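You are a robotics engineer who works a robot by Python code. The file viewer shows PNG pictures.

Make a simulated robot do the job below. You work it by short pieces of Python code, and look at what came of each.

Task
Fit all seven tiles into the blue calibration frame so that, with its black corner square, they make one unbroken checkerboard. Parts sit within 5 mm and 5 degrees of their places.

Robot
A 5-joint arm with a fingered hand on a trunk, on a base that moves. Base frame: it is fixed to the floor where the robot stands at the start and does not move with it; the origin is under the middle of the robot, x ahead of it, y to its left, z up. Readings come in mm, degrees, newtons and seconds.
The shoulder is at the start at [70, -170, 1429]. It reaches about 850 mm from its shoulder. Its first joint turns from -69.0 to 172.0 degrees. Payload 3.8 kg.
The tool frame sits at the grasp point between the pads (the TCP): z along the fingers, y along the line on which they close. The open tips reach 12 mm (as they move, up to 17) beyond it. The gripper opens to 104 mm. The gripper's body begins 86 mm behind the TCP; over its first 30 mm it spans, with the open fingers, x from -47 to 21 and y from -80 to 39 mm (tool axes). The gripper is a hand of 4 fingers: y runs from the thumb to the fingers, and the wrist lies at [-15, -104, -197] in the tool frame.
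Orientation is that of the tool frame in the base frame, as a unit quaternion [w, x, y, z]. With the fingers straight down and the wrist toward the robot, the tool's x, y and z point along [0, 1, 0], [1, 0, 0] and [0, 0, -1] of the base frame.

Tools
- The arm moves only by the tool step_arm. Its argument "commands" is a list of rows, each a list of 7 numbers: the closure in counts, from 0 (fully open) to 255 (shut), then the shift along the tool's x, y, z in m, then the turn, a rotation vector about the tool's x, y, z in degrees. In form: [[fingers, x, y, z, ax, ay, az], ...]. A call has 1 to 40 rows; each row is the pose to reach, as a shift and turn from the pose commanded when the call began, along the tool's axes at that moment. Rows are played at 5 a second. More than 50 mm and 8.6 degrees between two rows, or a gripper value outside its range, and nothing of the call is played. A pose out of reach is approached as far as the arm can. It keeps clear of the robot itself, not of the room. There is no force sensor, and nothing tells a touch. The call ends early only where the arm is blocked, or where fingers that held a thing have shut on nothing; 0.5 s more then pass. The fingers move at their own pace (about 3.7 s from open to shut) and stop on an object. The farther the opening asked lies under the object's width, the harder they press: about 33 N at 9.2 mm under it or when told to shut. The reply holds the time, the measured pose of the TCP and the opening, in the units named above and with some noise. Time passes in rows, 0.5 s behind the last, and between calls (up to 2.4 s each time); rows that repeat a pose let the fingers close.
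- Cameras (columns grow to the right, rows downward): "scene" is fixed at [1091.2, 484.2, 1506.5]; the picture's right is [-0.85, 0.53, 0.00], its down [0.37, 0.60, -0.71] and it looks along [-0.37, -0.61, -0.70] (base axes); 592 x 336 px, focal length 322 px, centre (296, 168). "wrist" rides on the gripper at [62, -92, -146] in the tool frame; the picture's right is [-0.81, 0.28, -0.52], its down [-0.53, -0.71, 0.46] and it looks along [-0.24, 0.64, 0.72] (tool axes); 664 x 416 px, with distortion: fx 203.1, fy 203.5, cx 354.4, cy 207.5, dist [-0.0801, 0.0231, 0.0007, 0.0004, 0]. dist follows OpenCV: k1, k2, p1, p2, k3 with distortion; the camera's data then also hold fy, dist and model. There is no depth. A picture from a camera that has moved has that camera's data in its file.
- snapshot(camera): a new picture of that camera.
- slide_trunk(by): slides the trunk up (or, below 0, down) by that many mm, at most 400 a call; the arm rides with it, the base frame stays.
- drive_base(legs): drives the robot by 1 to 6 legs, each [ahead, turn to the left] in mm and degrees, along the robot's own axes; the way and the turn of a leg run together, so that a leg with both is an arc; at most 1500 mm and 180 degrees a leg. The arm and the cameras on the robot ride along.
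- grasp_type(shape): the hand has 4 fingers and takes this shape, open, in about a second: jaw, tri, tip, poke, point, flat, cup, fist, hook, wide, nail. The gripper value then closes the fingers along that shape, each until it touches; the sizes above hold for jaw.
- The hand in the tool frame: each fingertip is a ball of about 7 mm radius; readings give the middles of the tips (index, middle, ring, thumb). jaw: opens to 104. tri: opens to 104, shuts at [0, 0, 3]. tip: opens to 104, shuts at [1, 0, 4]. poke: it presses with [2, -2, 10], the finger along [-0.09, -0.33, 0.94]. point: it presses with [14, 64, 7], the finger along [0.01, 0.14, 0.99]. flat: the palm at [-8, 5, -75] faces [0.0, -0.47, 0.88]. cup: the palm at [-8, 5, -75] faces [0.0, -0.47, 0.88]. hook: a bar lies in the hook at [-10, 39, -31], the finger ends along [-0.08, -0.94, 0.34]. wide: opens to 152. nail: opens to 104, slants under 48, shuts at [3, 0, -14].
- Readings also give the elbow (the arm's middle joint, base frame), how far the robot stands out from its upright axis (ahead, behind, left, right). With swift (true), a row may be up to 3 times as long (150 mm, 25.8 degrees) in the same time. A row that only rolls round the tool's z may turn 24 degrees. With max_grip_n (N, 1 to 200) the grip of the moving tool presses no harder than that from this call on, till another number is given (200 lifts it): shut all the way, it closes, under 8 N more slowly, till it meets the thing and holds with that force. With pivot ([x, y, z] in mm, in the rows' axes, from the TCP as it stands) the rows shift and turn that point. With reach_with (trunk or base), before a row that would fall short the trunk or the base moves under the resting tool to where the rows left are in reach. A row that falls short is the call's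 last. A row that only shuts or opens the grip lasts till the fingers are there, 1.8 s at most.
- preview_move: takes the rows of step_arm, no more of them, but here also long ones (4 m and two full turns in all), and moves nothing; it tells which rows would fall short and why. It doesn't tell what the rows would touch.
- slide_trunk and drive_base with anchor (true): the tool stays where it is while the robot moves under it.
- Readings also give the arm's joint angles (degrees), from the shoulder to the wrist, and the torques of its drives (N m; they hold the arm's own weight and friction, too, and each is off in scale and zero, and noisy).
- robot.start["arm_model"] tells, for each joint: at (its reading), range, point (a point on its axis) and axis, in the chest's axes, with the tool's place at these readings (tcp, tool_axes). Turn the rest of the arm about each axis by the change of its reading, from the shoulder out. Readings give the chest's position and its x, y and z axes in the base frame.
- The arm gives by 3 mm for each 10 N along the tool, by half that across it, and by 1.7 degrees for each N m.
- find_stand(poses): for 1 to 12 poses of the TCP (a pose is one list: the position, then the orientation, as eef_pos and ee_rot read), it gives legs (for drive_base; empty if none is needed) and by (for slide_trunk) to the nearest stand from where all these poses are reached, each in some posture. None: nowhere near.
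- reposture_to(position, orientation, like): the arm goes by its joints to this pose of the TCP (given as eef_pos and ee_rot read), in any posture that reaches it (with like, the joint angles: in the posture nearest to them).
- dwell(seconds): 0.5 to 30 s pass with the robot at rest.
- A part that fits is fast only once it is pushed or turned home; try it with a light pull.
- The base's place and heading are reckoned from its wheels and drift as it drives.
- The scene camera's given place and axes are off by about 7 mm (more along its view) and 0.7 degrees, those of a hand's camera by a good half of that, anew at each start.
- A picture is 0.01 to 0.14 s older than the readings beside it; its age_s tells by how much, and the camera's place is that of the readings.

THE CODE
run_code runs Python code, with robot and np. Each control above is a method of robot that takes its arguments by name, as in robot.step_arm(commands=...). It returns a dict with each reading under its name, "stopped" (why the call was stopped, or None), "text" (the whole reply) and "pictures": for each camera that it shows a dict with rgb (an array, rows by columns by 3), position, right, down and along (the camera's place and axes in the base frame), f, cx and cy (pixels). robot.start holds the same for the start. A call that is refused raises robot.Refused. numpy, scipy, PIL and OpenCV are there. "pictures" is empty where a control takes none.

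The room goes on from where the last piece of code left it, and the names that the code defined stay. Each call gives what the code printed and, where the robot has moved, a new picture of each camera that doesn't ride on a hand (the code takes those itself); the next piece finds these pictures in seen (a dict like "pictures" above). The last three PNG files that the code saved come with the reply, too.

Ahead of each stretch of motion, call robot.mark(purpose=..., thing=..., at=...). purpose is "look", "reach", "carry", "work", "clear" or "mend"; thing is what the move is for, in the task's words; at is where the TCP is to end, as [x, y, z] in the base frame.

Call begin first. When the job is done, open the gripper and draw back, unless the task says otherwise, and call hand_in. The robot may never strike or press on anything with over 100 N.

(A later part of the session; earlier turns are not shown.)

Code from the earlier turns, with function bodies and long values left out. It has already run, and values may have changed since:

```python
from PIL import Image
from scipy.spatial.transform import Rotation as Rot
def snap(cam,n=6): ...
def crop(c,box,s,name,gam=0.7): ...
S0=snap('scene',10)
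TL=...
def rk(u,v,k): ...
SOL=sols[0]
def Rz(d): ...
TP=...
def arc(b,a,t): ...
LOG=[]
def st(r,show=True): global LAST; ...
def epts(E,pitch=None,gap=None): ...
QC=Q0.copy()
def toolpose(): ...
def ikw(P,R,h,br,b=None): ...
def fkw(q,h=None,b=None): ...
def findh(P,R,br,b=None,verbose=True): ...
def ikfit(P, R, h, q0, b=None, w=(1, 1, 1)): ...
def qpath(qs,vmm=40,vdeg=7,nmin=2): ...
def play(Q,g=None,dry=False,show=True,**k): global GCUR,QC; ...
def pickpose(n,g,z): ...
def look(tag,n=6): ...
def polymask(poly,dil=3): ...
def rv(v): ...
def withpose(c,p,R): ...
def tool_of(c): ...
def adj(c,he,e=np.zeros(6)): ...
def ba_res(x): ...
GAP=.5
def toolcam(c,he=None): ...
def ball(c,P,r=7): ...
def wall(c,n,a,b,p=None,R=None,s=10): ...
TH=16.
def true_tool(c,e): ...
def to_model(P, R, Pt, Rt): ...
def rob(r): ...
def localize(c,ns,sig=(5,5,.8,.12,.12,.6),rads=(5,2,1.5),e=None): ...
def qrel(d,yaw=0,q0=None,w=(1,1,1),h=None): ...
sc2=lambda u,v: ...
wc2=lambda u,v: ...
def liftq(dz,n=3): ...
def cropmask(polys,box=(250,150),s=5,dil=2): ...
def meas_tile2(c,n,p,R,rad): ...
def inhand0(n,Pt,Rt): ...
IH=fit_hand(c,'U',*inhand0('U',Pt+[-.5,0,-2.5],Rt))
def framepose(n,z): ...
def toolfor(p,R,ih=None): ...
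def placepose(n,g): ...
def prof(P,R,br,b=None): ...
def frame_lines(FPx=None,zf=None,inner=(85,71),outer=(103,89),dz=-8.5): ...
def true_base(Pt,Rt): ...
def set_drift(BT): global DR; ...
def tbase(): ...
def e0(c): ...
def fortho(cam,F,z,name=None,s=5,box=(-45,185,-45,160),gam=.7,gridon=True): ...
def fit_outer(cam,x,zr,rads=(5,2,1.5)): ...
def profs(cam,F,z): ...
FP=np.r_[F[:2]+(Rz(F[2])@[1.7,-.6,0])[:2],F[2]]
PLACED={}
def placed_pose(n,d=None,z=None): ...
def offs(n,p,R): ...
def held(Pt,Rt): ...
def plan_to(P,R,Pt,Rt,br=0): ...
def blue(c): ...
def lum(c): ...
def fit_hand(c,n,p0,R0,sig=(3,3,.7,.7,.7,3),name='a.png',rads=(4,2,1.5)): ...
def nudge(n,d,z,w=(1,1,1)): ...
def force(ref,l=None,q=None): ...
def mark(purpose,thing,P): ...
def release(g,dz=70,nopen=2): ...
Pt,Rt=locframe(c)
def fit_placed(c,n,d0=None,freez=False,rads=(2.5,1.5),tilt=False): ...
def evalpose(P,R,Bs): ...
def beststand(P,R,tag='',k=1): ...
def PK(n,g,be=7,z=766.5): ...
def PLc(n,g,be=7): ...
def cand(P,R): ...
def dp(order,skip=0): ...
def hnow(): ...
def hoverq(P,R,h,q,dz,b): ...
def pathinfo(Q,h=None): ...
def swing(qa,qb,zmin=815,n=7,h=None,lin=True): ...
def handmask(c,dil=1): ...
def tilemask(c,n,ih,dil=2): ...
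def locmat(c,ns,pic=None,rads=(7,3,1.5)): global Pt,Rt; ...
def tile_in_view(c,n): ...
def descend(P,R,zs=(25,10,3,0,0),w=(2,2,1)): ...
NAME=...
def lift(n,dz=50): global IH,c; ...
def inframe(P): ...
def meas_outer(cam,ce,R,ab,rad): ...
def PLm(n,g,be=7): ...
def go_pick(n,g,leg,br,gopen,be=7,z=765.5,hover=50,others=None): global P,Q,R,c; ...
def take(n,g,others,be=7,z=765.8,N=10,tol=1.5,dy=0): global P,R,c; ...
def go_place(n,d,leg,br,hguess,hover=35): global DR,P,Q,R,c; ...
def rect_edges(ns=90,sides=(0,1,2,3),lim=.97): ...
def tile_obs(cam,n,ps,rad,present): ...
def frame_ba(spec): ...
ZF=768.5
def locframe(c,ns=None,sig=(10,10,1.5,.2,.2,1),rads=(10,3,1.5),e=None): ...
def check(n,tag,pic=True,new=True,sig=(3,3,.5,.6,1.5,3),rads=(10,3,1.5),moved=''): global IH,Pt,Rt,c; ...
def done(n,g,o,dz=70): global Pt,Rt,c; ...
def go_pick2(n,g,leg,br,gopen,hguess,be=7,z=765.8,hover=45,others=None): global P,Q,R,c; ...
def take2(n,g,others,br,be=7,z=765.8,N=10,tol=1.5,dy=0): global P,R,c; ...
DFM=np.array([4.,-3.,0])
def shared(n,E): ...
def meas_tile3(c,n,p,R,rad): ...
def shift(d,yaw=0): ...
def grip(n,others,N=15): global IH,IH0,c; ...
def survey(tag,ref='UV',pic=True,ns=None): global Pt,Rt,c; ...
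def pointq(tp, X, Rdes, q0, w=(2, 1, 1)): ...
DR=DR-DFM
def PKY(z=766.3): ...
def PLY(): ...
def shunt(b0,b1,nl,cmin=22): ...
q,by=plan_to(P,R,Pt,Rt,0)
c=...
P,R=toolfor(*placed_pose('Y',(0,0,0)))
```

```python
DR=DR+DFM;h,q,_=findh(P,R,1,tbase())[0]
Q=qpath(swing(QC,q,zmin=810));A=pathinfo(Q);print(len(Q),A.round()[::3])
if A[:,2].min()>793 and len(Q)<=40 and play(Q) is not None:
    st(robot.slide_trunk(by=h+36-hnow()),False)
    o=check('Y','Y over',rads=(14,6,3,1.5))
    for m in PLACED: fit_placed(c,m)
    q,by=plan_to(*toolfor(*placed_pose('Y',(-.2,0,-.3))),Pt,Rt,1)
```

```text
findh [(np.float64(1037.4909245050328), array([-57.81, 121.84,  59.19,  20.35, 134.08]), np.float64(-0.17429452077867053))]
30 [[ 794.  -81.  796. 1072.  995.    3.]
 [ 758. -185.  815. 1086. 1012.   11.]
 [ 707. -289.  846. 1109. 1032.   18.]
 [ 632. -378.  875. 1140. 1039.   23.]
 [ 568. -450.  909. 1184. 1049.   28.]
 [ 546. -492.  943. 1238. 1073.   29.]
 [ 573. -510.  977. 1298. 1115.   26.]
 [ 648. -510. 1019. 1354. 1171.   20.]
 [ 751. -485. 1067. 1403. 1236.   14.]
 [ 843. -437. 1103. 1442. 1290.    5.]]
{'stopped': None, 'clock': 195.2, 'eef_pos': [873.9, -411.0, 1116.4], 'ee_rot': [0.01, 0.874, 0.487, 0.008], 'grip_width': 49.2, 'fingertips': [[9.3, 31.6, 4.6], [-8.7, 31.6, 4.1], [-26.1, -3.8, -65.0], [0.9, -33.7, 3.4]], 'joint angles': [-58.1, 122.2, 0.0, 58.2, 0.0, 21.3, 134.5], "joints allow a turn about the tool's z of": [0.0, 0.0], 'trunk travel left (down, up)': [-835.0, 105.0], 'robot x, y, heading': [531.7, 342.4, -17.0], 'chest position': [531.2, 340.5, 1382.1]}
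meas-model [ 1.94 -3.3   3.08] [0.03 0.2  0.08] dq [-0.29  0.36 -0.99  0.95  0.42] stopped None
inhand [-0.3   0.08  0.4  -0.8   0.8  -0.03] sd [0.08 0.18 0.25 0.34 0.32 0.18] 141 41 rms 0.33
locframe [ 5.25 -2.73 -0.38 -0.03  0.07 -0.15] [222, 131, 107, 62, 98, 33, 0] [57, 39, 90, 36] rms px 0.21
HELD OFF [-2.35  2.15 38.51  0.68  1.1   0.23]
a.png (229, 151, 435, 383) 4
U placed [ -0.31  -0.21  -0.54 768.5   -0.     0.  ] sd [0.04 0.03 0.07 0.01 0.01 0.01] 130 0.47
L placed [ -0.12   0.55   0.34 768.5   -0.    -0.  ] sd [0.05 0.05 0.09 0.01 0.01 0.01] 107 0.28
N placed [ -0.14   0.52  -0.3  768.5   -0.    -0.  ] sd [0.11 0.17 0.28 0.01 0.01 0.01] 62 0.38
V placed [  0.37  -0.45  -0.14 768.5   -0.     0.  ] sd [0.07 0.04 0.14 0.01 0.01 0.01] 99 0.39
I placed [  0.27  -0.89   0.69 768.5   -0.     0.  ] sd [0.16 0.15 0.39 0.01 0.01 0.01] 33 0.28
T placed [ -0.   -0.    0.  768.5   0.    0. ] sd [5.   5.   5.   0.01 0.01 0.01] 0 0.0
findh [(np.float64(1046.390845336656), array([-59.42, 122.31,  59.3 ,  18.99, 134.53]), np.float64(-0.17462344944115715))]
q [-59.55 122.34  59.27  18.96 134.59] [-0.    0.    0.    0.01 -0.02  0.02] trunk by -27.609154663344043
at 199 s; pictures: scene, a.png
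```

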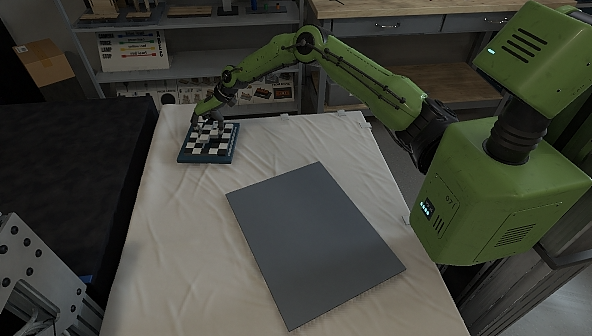

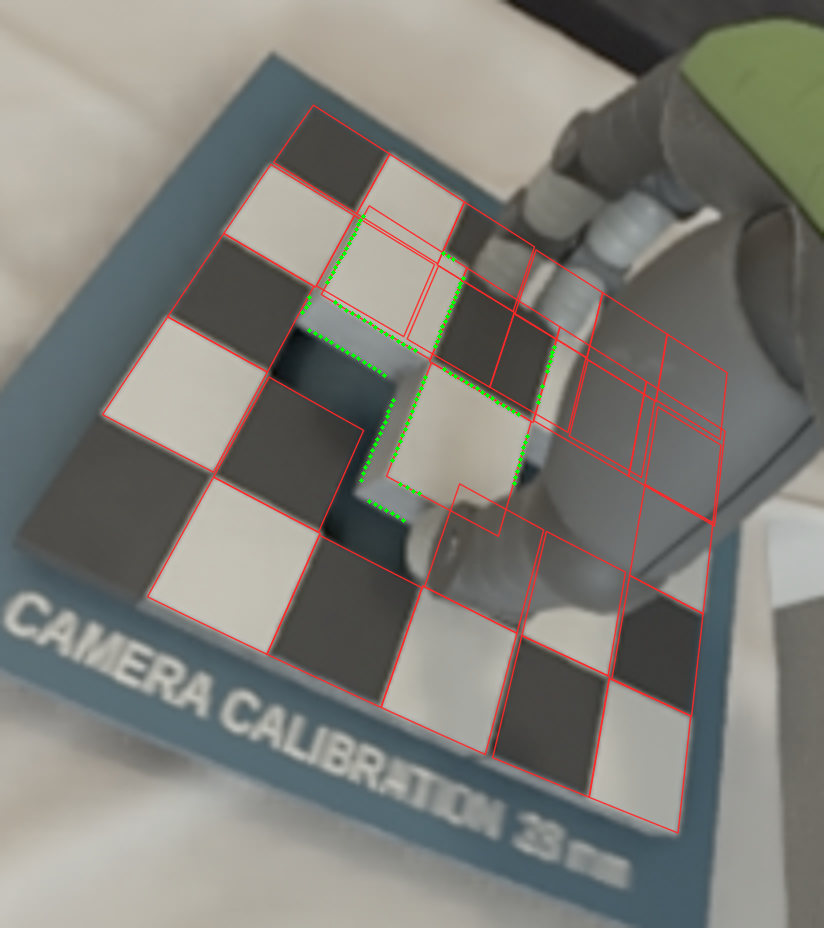

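```python
def clearance(p,R_,n='Y'):
    E=[]
    cs={(u,v) for u,v,_ in TL[n]}
    for u,v in cs:
        for du,dv in ((1,0),(-1,0),(0,1),(0,-1)):
            if (u+du,v+dv) not in cs:
                for s in (-.47,.47): E.append((u+du*.5-dv*s,v+dv*.5+du*s,du,dv,1,0))
    E=np.array(E);k,a,b=SOL[n][:3];out={}
    X=(epts(E)-[0,0,TH])@R_.T+p;p0,R0_=framepose(n,ZF);G=epts(E,gap=-GAP)@R0_.T+p0
    for e,x,g in zip(E,X,G):
        cell=tuple(np.round(rk(e[0]+.5*e[2],e[1]+.5*e[3],k)).astype(int)+[a,b]);m=[m for m in PLACED if cell in SOL[m][3]][0]
        pm,Rm=framepose(m,ZF);pa,Ra=placed_pose(m);g2=pa+Ra@Rm.T@(g-pm);d=(g2-x)@(R0_@[e[2],e[3],0])
        key=m+str(tuple(int(t) for t in rk(e[2],e[3],k)));out[key]=round(min(out.get(key,9),float(d)),2)
    return out
print(clearance(*placed_pose('Y',(-.1,0,-.35))))
IH0=IH;YD=(-.1,.05,-.35)
q,by=plan_to(*toolfor(*placed_pose('Y',YD)),Pt,Rt,1)
play(qpath([q]),show=False);o=check('Y','Y low',pic=False)
st(robot.slide_trunk(by=-(o[2]-19.5)),False);o=check('Y','Y low2');print(clearance(*held(Pt,Rt)))
```

```text
{'U(-1, 0)': 0.88, 'U(1, 0)': 1.05, 'U(0, -1)': 1.17, 'I(1, 0)': 1.35, 'V(0, -1)': 0.87, 'T(0, 1)': 1.16, 'N(0, 1)': 1.53, 'L(-1, 0)': 0.84, 'L(0, 1)': 1.28}
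findh [(np.float64(1046.4548885382123), array([-59.44, 122.32,  59.28,  18.98, 134.58]), np.float64(-0.17454040244251928))]
q [-59.58 122.35  59.25  18.94 134.65] [-0.    0.    0.    0.01 -0.02  0.02] trunk by -27.545111461787656
meas-model [1.3  0.31 1.1 ] [-0.25  0.12 -0.04] dq [-0.12  0.25 -0.45  0.16  0.15] stopped None
inhand [ 0.01  0.08  0.04 -0.15  0.14 -0.06] sd [0.08 0.17 0.24 0.3  0.29 0.17] 153 41 rms 0.28
locframe [ 5.22 -4.15 -0.04  0.14  0.07 -0.16] [199, 117, 114, 90, 95, 30, 0] [55, 40, 90, 14] rms px 0.17
HELD OFF [ 0.16  0.31 27.01  0.3  -0.28 -0.29]
inhand [-0.17  0.12  0.05 -0.04  0.04 -0.37] sd [0.08 0.17 0.24 0.3  0.29 0.17] 151 40 rms 0.28
locframe [ 5.42 -3.41 -1.48  0.05  0.07 -0.1 ] [193, 116, 116, 92, 90, 35, 0] [57, 39, 90, 7] rms px 0.15
HELD OFF [ 0.66  0.3  18.9   0.19 -0.39  0.03]
a.png (230, 137, 442, 379) 4
{'U(-1, 0)': 1.81, 'U(1, 0)': -0.05, 'U(0, -1)': 1.18, 'I(1, 0)': 0.6, 'V(0, -1)': 1.61, 'T(0, 1)': 0.58, 'N(0, 1)': 1.34, 'L(-1, 0)': 1.75, 'L(0, 1)': 1.27}
at 201 s; pictures: scene, a.png
```

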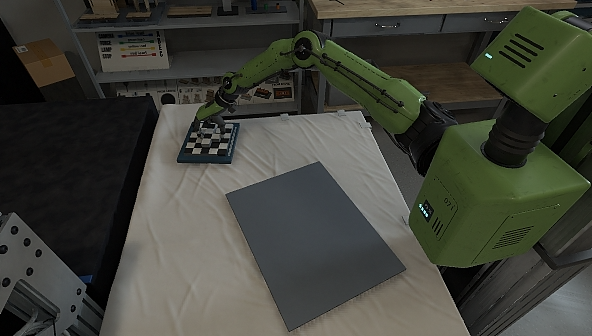

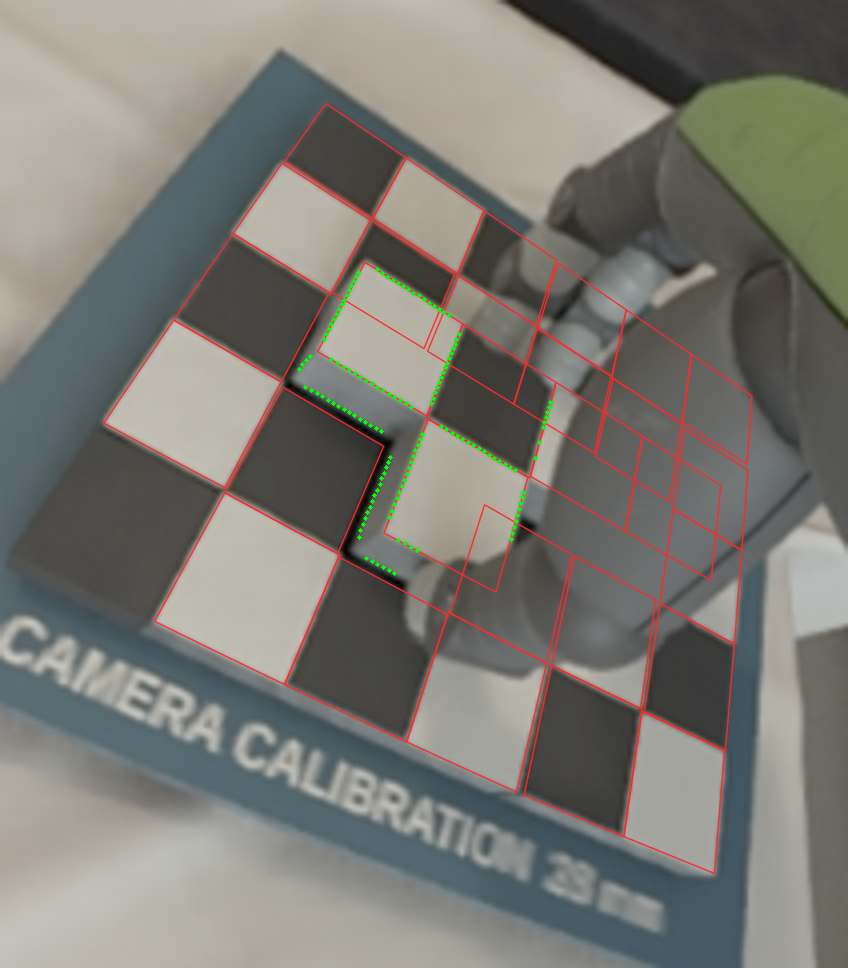

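```python
def shiftw(d,yaw=0,w=(2,1,3),n=1):
    qs=[qrel(Rz(FP[2])@np.array(d,float)*s,yaw*s,w=w)[0] for s in np.linspace(0,1,n+1)[1:]];play(qs+qs[-1:],show=False)
shiftw([-.85,-.15,-.8],-.2);o=check('Y','Y low3');cl=clearance(*held(Pt,Rt));print(cl);REF=LOG[-1:]
if min(cl.values())>.45:
    shiftw([0,0,13.8-o[2]],n=3);print('force',force(REF));LOW=True;o=check('Y','Y enter');print(clearance(*held(Pt,Rt)))
```

```text
meas-model [ 2.3  -1.92  1.8 ] [-0.35  0.19  0.14] dq [-0.21  0.33 -0.57  0.41  0.01] stopped None
inhand [-0.17  0.1   0.03 -0.05  0.09 -0.41] sd [0.08 0.17 0.25 0.3  0.3  0.18] 150 40 rms 0.29
locframe [ 3.76 -3.89 -1.2   0.05  0.09 -0.19] [191, 116, 112, 92, 93, 36, 0] [57, 39, 90, 5] rms px 0.16
HELD OFF [-0.43  0.35 18.99  0.22 -0.35  0.05]
a.png (231, 138, 442, 380) 4
{'U(-1, 0)': 0.72, 'U(1, 0)': 1.04, 'U(0, -1)': 1.21, 'I(1, 0)': 1.71, 'V(0, -1)': 1.68, 'T(0, 1)': 0.5, 'N(0, 1)': 1.29, 'L(-1, 0)': 0.66, 'L(0, 1)': 1.23}
meas-model [ 0.61 -3.42  0.68] [-0.18  0.16  0.06] dq [-0.14  0.27 -0.63  0.45  0.18] stopped None
force [-0.11 -0.82  1.28]
inhand [-0.14 -0.03 -0.1   0.24  0.27 -0.39] sd [0.09 0.21 0.27 0.32 0.32 0.18] 110 0 rms 0.23
locframe [ 4.4  -3.75  0.01  0.01  0.04 -0.12] [194, 114, 113, 95, 92, 37, 0] [58, 39, 90, 7] rms px 0.16
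HELD OFF [-0.12  0.09 14.06 -0.17 -0.87 -0.18]
a.png (232, 134, 444, 379) 4
{'U(-1, 0)': 1.14, 'U(1, 0)': 0.72, 'U(0, -1)': 1.06, 'I(1, 0)': 1.18, 'V(0, -1)': 1.09, 'T(0, 1)': 1.02, 'N(0, 1)': 1.56, 'L(-1, 0)': 1.09, 'L(0, 1)': 1.39}
at 202 s; pictures: scene, a.png
```

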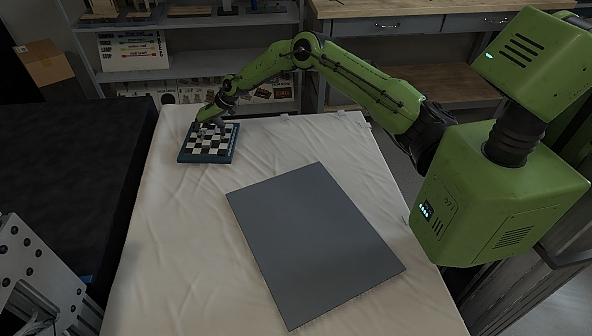

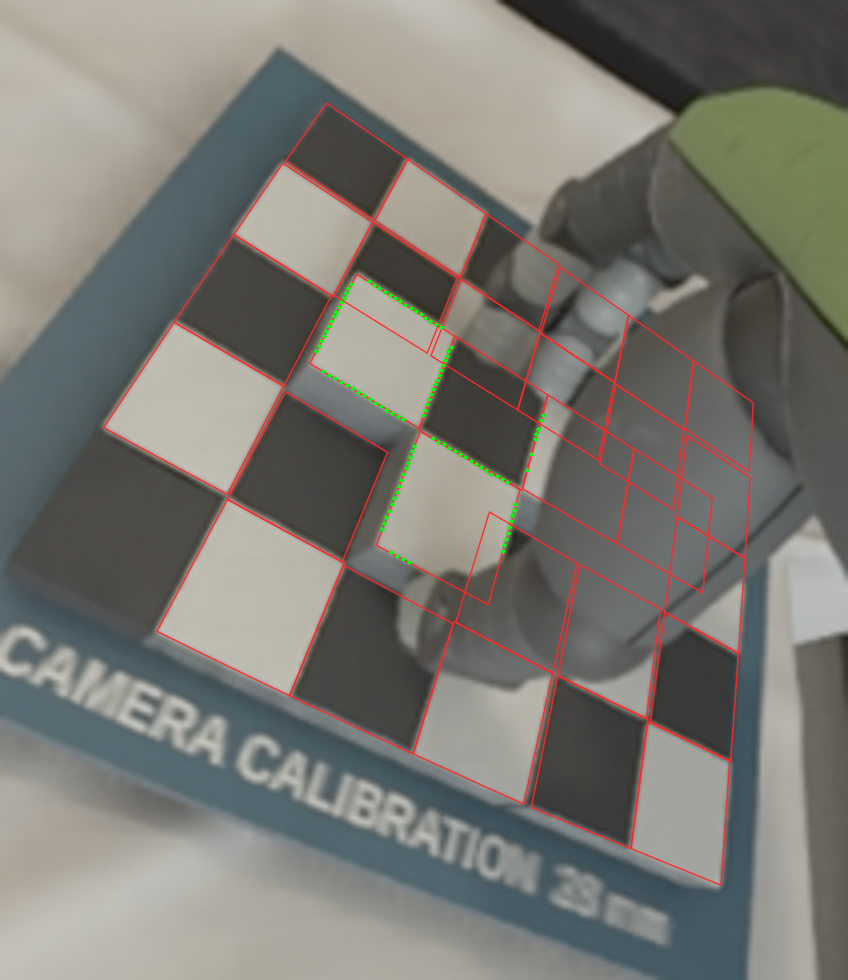

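```python
st(robot.slide_trunk(by=-2.8),False);print('force',force(REF));o=check('Y','Y in');print(clearance(*held(Pt,Rt)))
```

```text
force [-0.66  0.67 -0.14]
inhand [-0.18 -0.06 -0.08  0.27  0.33 -0.46] sd [0.09 0.21 0.27 0.32 0.33 0.18] 109 0 rms 0.25
locframe [ 4.44 -2.4  -1.49  0.04  0.13 -0.16] [193, 113, 114, 95, 91, 38, 0] [59, 38, 90, 6] rms px 0.15
HELD OFF [ 0.1   0.03 11.18 -0.24 -0.82 -0.1 ]
a.png (232, 132, 446, 379) 4
{'U(-1, 0)': 1.36, 'U(1, 0)': 0.47, 'U(0, -1)': 0.9, 'I(1, 0)': 1.0, 'V(0, -1)': 1.09, 'T(0, 1)': 1.05, 'N(0, 1)': 1.67, 'L(-1, 0)': 1.31, 'L(0, 1)': 1.55}
at 203 s; pictures: scene, a.png
```

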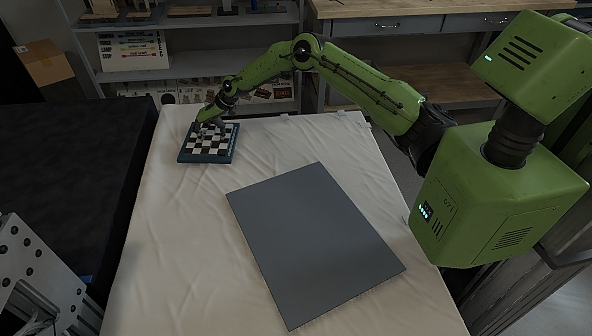

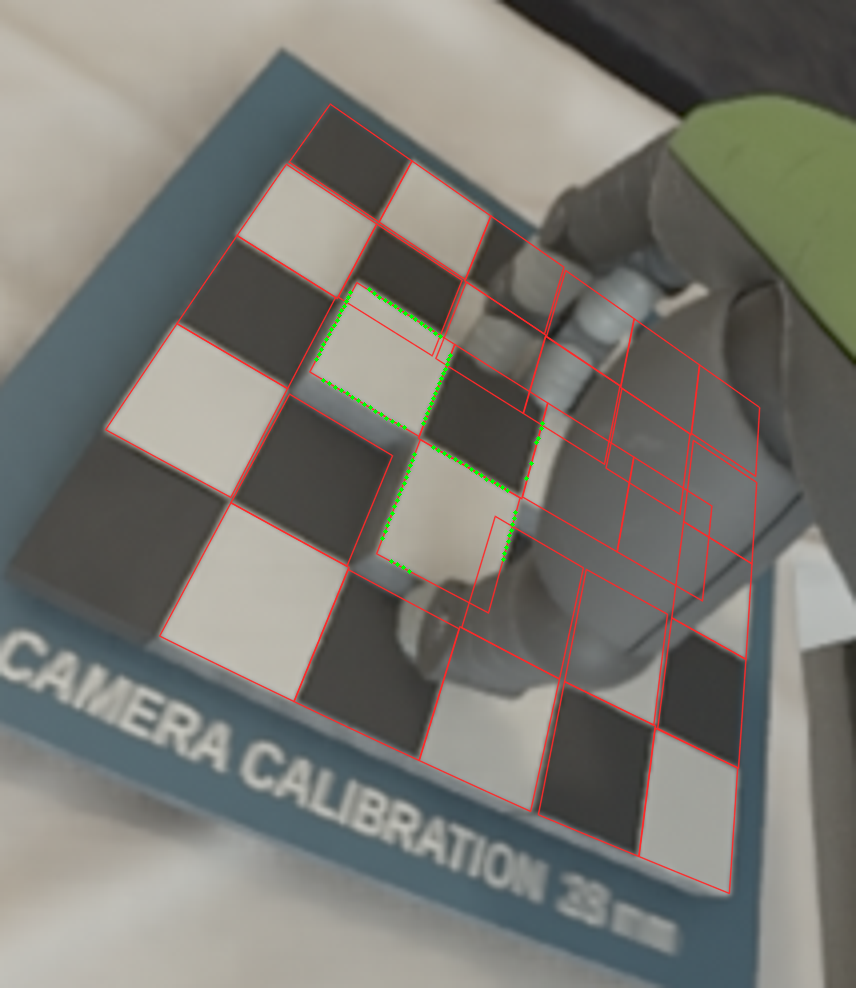

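```python
mark('clear',NAME['Y'],toolpose()[0]+[0,0,120])
play([QC,QC],g=105,show=False);PLACED['Y']=np.array([0,0,0.]);LOW=False
survey('Y open',ref='UVL');fit_placed(c,'Y',freez=True,tilt=True);crop(c,(200,110,460,400),4,'a.png',.6)
```

```text
meas-model [ 1.68 -2.29  2.08] [-0.18  0.16  0.07] dq [-0.14  0.27 -0.73  0.55  0.08] stopped None
locframe [ 4.4  -2.47 -1.49  0.07  0.1  -0.14] [194, 109, 93, 120] [59, 39, 90, 6] rms px 0.17
U placed [ -0.28  -0.19  -0.49 768.5    0.     0.  ] sd [0.04 0.04 0.08 0.01 0.01 0.01] 109 0.45
L placed [ -0.23   0.59   0.3  768.5   -0.     0.  ] sd [0.04 0.04 0.07 0.01 0.01 0.01] 120 0.26
N placed [ -0.09   0.69  -0.09 768.5   -0.    -0.  ] sd [0.05 0.07 0.12 0.01 0.01 0.01] 117 0.34
V placed [  0.4   -0.4   -0.09 768.5    0.    -0.  ] sd [0.07 0.04 0.14 0.01 0.01 0.01] 94 0.43
I placed [  0.26  -0.79   0.25 768.5   -0.     0.  ] sd [0.14 0.12 0.36 0.01 0.01 0.01] 37 0.27
T placed [ -0.   -0.    0.  768.5   0.    0. ] sd [5.   5.   5.   0.01 0.01 0.01] 0 0.0
Y placed [ -0.58  -0.24  -0.2  768.5   -0.     0.  ] sd [0.04 0.06 0.1  0.01 0.01 0.01] 129 0.28
tips in frame [array([52.6, 81.2,  6.9]), array([70.2, 82.4,  7.8]), array([84. , 36.1, 67.5]), array([60.3,  5.7,  7.2])]
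Y placed [ -0.58  -0.24  -0.2  768.46  -0.1    0.06] sd [0.1  0.19 0.15 0.25 0.29 0.26] 129 0.27
at 204 s; pictures: scene, b.png, a.png
```

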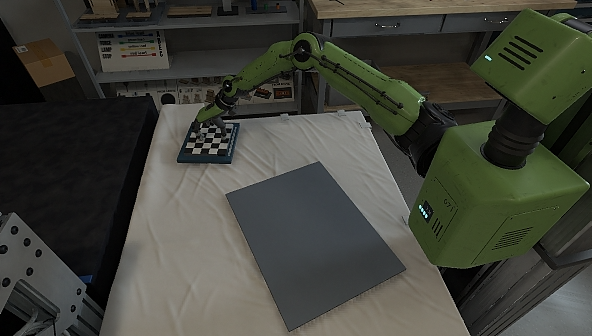

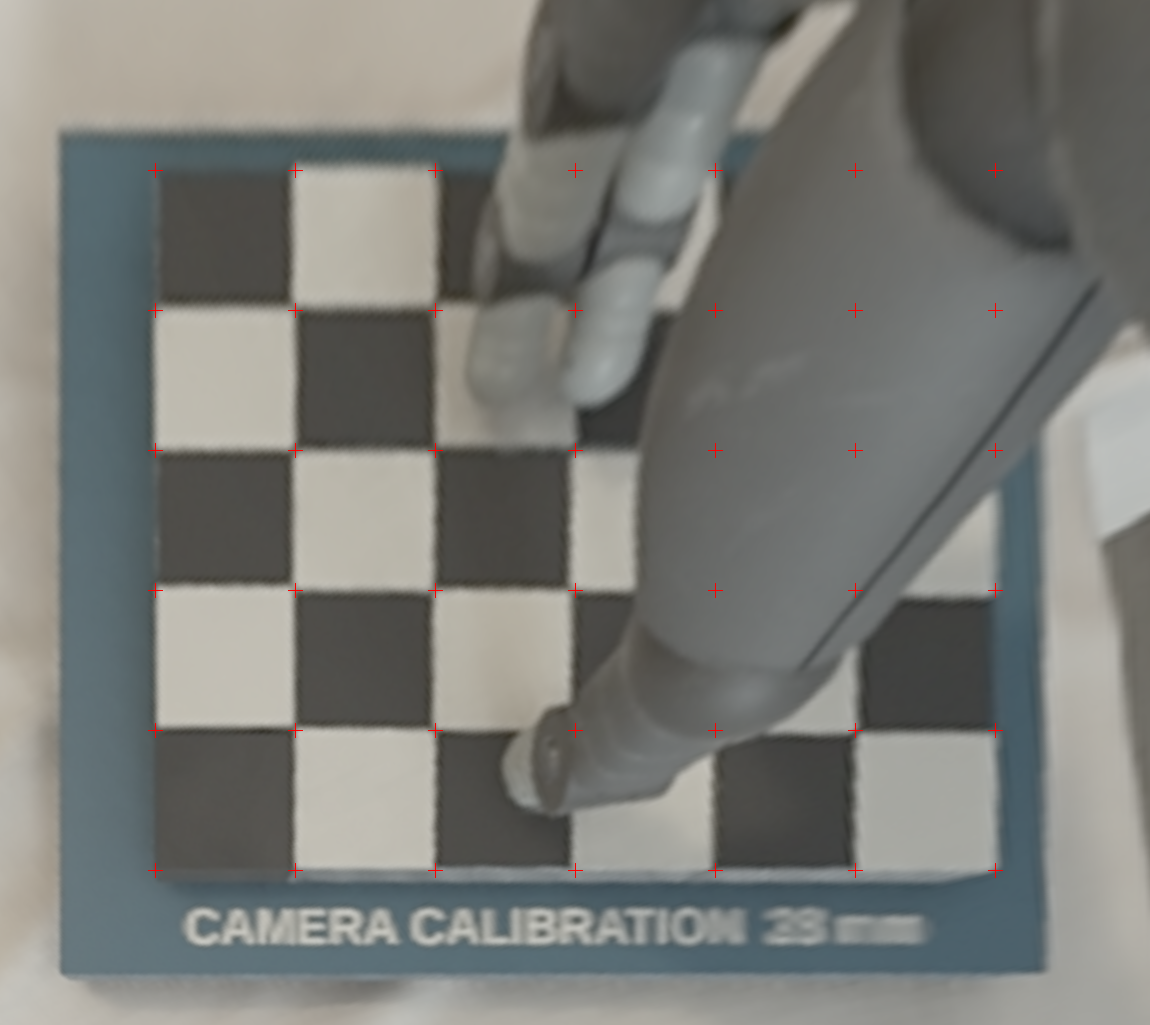

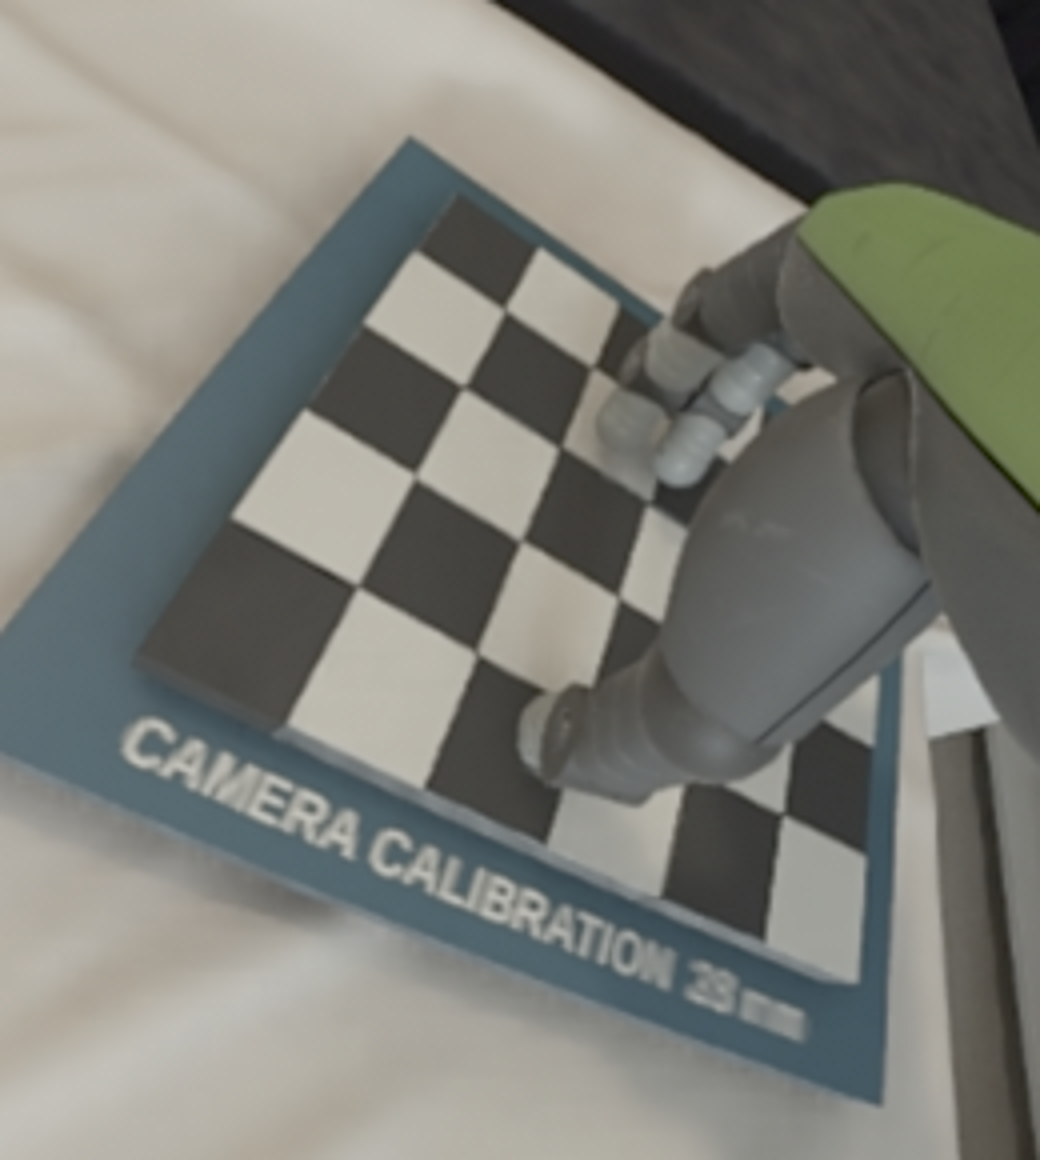

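```python
PLACED['T']=np.array([-.29,-.04,0.]);qs=[];q=QC
for d in ([0,0,7],[0,-2,16],[8,-8,24],[18,-14,24],[22,-18,18],[20,-16,10],[10,-8,4]): q,_=qrel(Rz(FP[2])@np.array(d,float),q0=q,w=(2,2,1));qs.append(q)
mark('clear','finished checkerboard',fkw(q)[0]+[0,0,80])
play(qs,g=[105,105,0,0,0,0,0],show=False);st(robot.slide_trunk(by=80))
survey('final',ref='UVL')
for m in PLACED: fit_placed(c,m,freez=True)
S1=snap('scene',8);crop(S1,(170,115,250,170),12,'a.png',.6)
a=S0['rgb'][118:168,172:245].mean(-1);b=S1['rgb'][118:168,172:245].mean(-1)
Image.fromarray(np.clip(128+3*(b-a),0,255).astype(np.uint8)).resize((730,500),Image.NEAREST).save('c.png')
```

```text
meas-model [-0.2  -2.29  5.12] [0.07 0.16 0.09] dq [-0.02  0.43 -0.94  1.01  0.36] stopped None
{'stopped': None, 'clock': 207.5, 'eef_pos': [773.5, -441.0, 963.8], 'ee_rot': [-0.02, 0.792, 0.609, 0.041], 'grip_width': 97.0, 'fingertips': [[9.3, 57.6, 3.1], [-8.7, 58.9, 3.6], [-24.5, -6.8, -54.6], [0.4, -59.2, 1.6]], 'joint angles': [-49.8, 112.6, 0.0, 36.1, 0.0, 59.6, 113.9], 'trunk travel left (down, up)': [-596.0, 344.0], 'robot x, y, heading': [531.7, 342.4, -17.0], 'chest position': [532.0, 340.8, 1144.4]}
locframe [ 5.55 -2.91  0.28  0.15  0.05 -0.19] [265, 135, 135, 135] [90, 85, 90, 0] rms px 0.1
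U placed [ -0.36  -0.14  -0.4  768.5    0.    -0.  ] sd [0.08 0.06 0.13 0.01 0.01 0.01] 135 0.24
L placed [ -0.17   0.56   0.25 768.5   -0.    -0.  ] sd [0.08 0.09 0.16 0.01 0.01 0.01] 135 0.26
N placed [ -0.09   0.63  -0.02 768.5   -0.    -0.  ] sd [0.08 0.08 0.17 0.01 0.01 0.01] 162 0.24
V placed [  0.2   -0.35  -0.06 768.5   -0.     0.  ] sd [0.07 0.06 0.18 0.01 0.01 0.01] 135 0.24
I placed [  0.25  -0.93   0.04 768.5   -0.     0.  ] sd [0.11 0.12 0.72 0.01 0.01 0.01] 60 0.24
T placed [ -0.31  -0.11  -0.21 768.5   -0.     0.  ] sd [0.07 0.07 0.16 0.01 0.01 0.01] 195 0.27
Y placed [ -0.62  -0.35  -0.2  768.5   -0.    -0.  ] sd [0.06 0.07 0.14 0.01 0.01 0.01] 180 0.26
tips in frame [array([111.1,  29.6, 192.6]), array([127.8,  36.2, 190.6]), array([167.4, -21.3, 246. ]), array([154.2, -79.3, 191.3])]
U placed [ -0.52   0.16  -0.41 767.65   0.    -0.  ] sd [0.15 0.26 0.13 0.7  0.01 0.01] 135 0.22
L placed [ -0.59   1.17   0.25 767.27   0.    -0.  ] sd [0.3  0.43 0.16 0.83 0.01 0.01] 135 0.23
N placed [ -0.26   1.07  -0.01 767.85   0.     0.  ] sd [0.2  0.52 0.18 0.77 0.01 0.01] 162 0.24
V placed [  0.2   -0.2   -0.04 768.07  -0.     0.  ] sd [0.07 0.32 0.18 0.83 0.01 0.01] 135 0.23
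I placed [  0.47   0.77  -0.2  765.3    0.     0.  ] sd [0.16 1.   0.71 1.9  0.01 0.01] 60 0.14
T placed [ -0.31   0.64  -0.2  767.39  -0.     0.  ] sd [0.07 0.49 0.16 0.72 0.01 0.01] 195 0.23
Y placed [ -0.82   0.22  -0.21 767.35   0.     0.  ] sd [0.13 0.33 0.14 0.66 0.01 0.01] 180 0.2
at 211 s; pictures: scene, b.png, a.png, c.png
```

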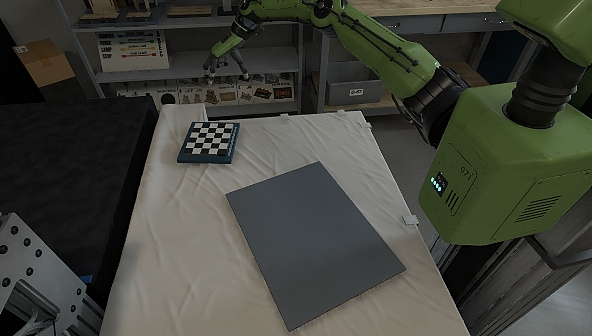

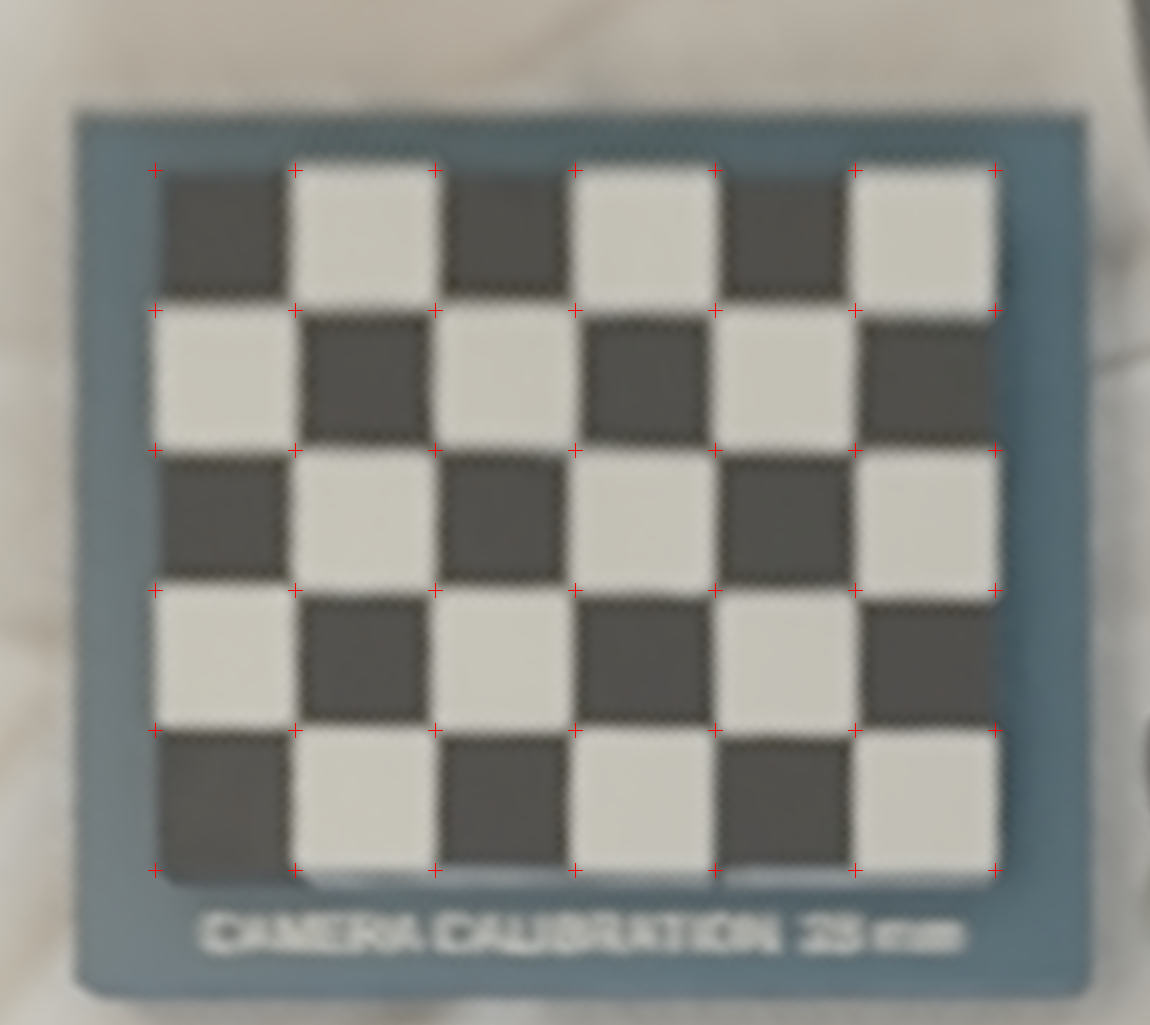

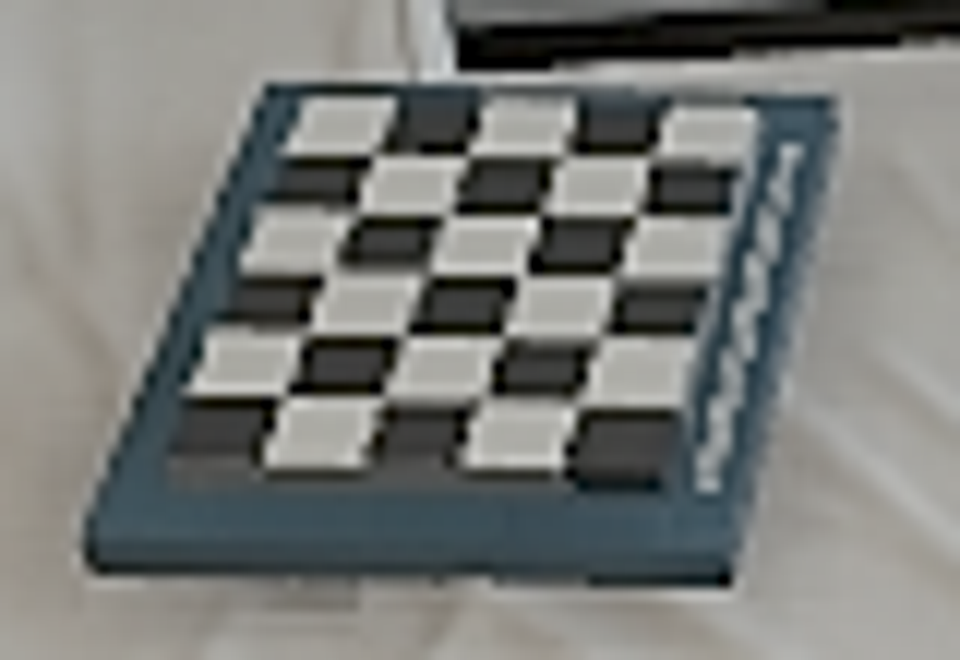

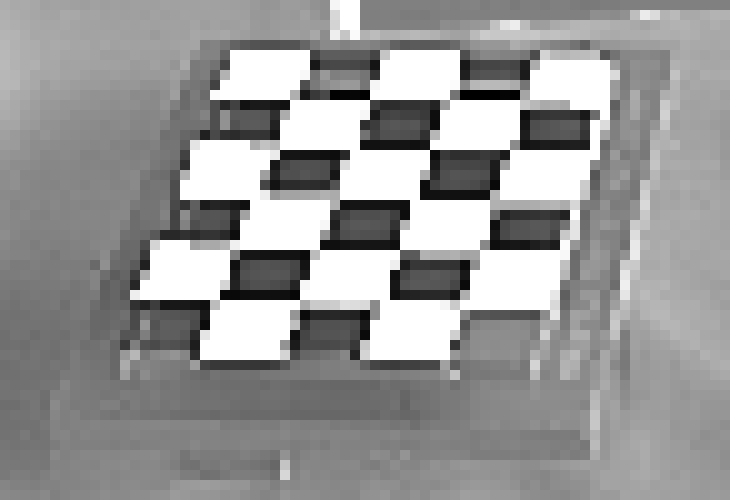

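Request:
hand_in()

```text
Handed in.
```

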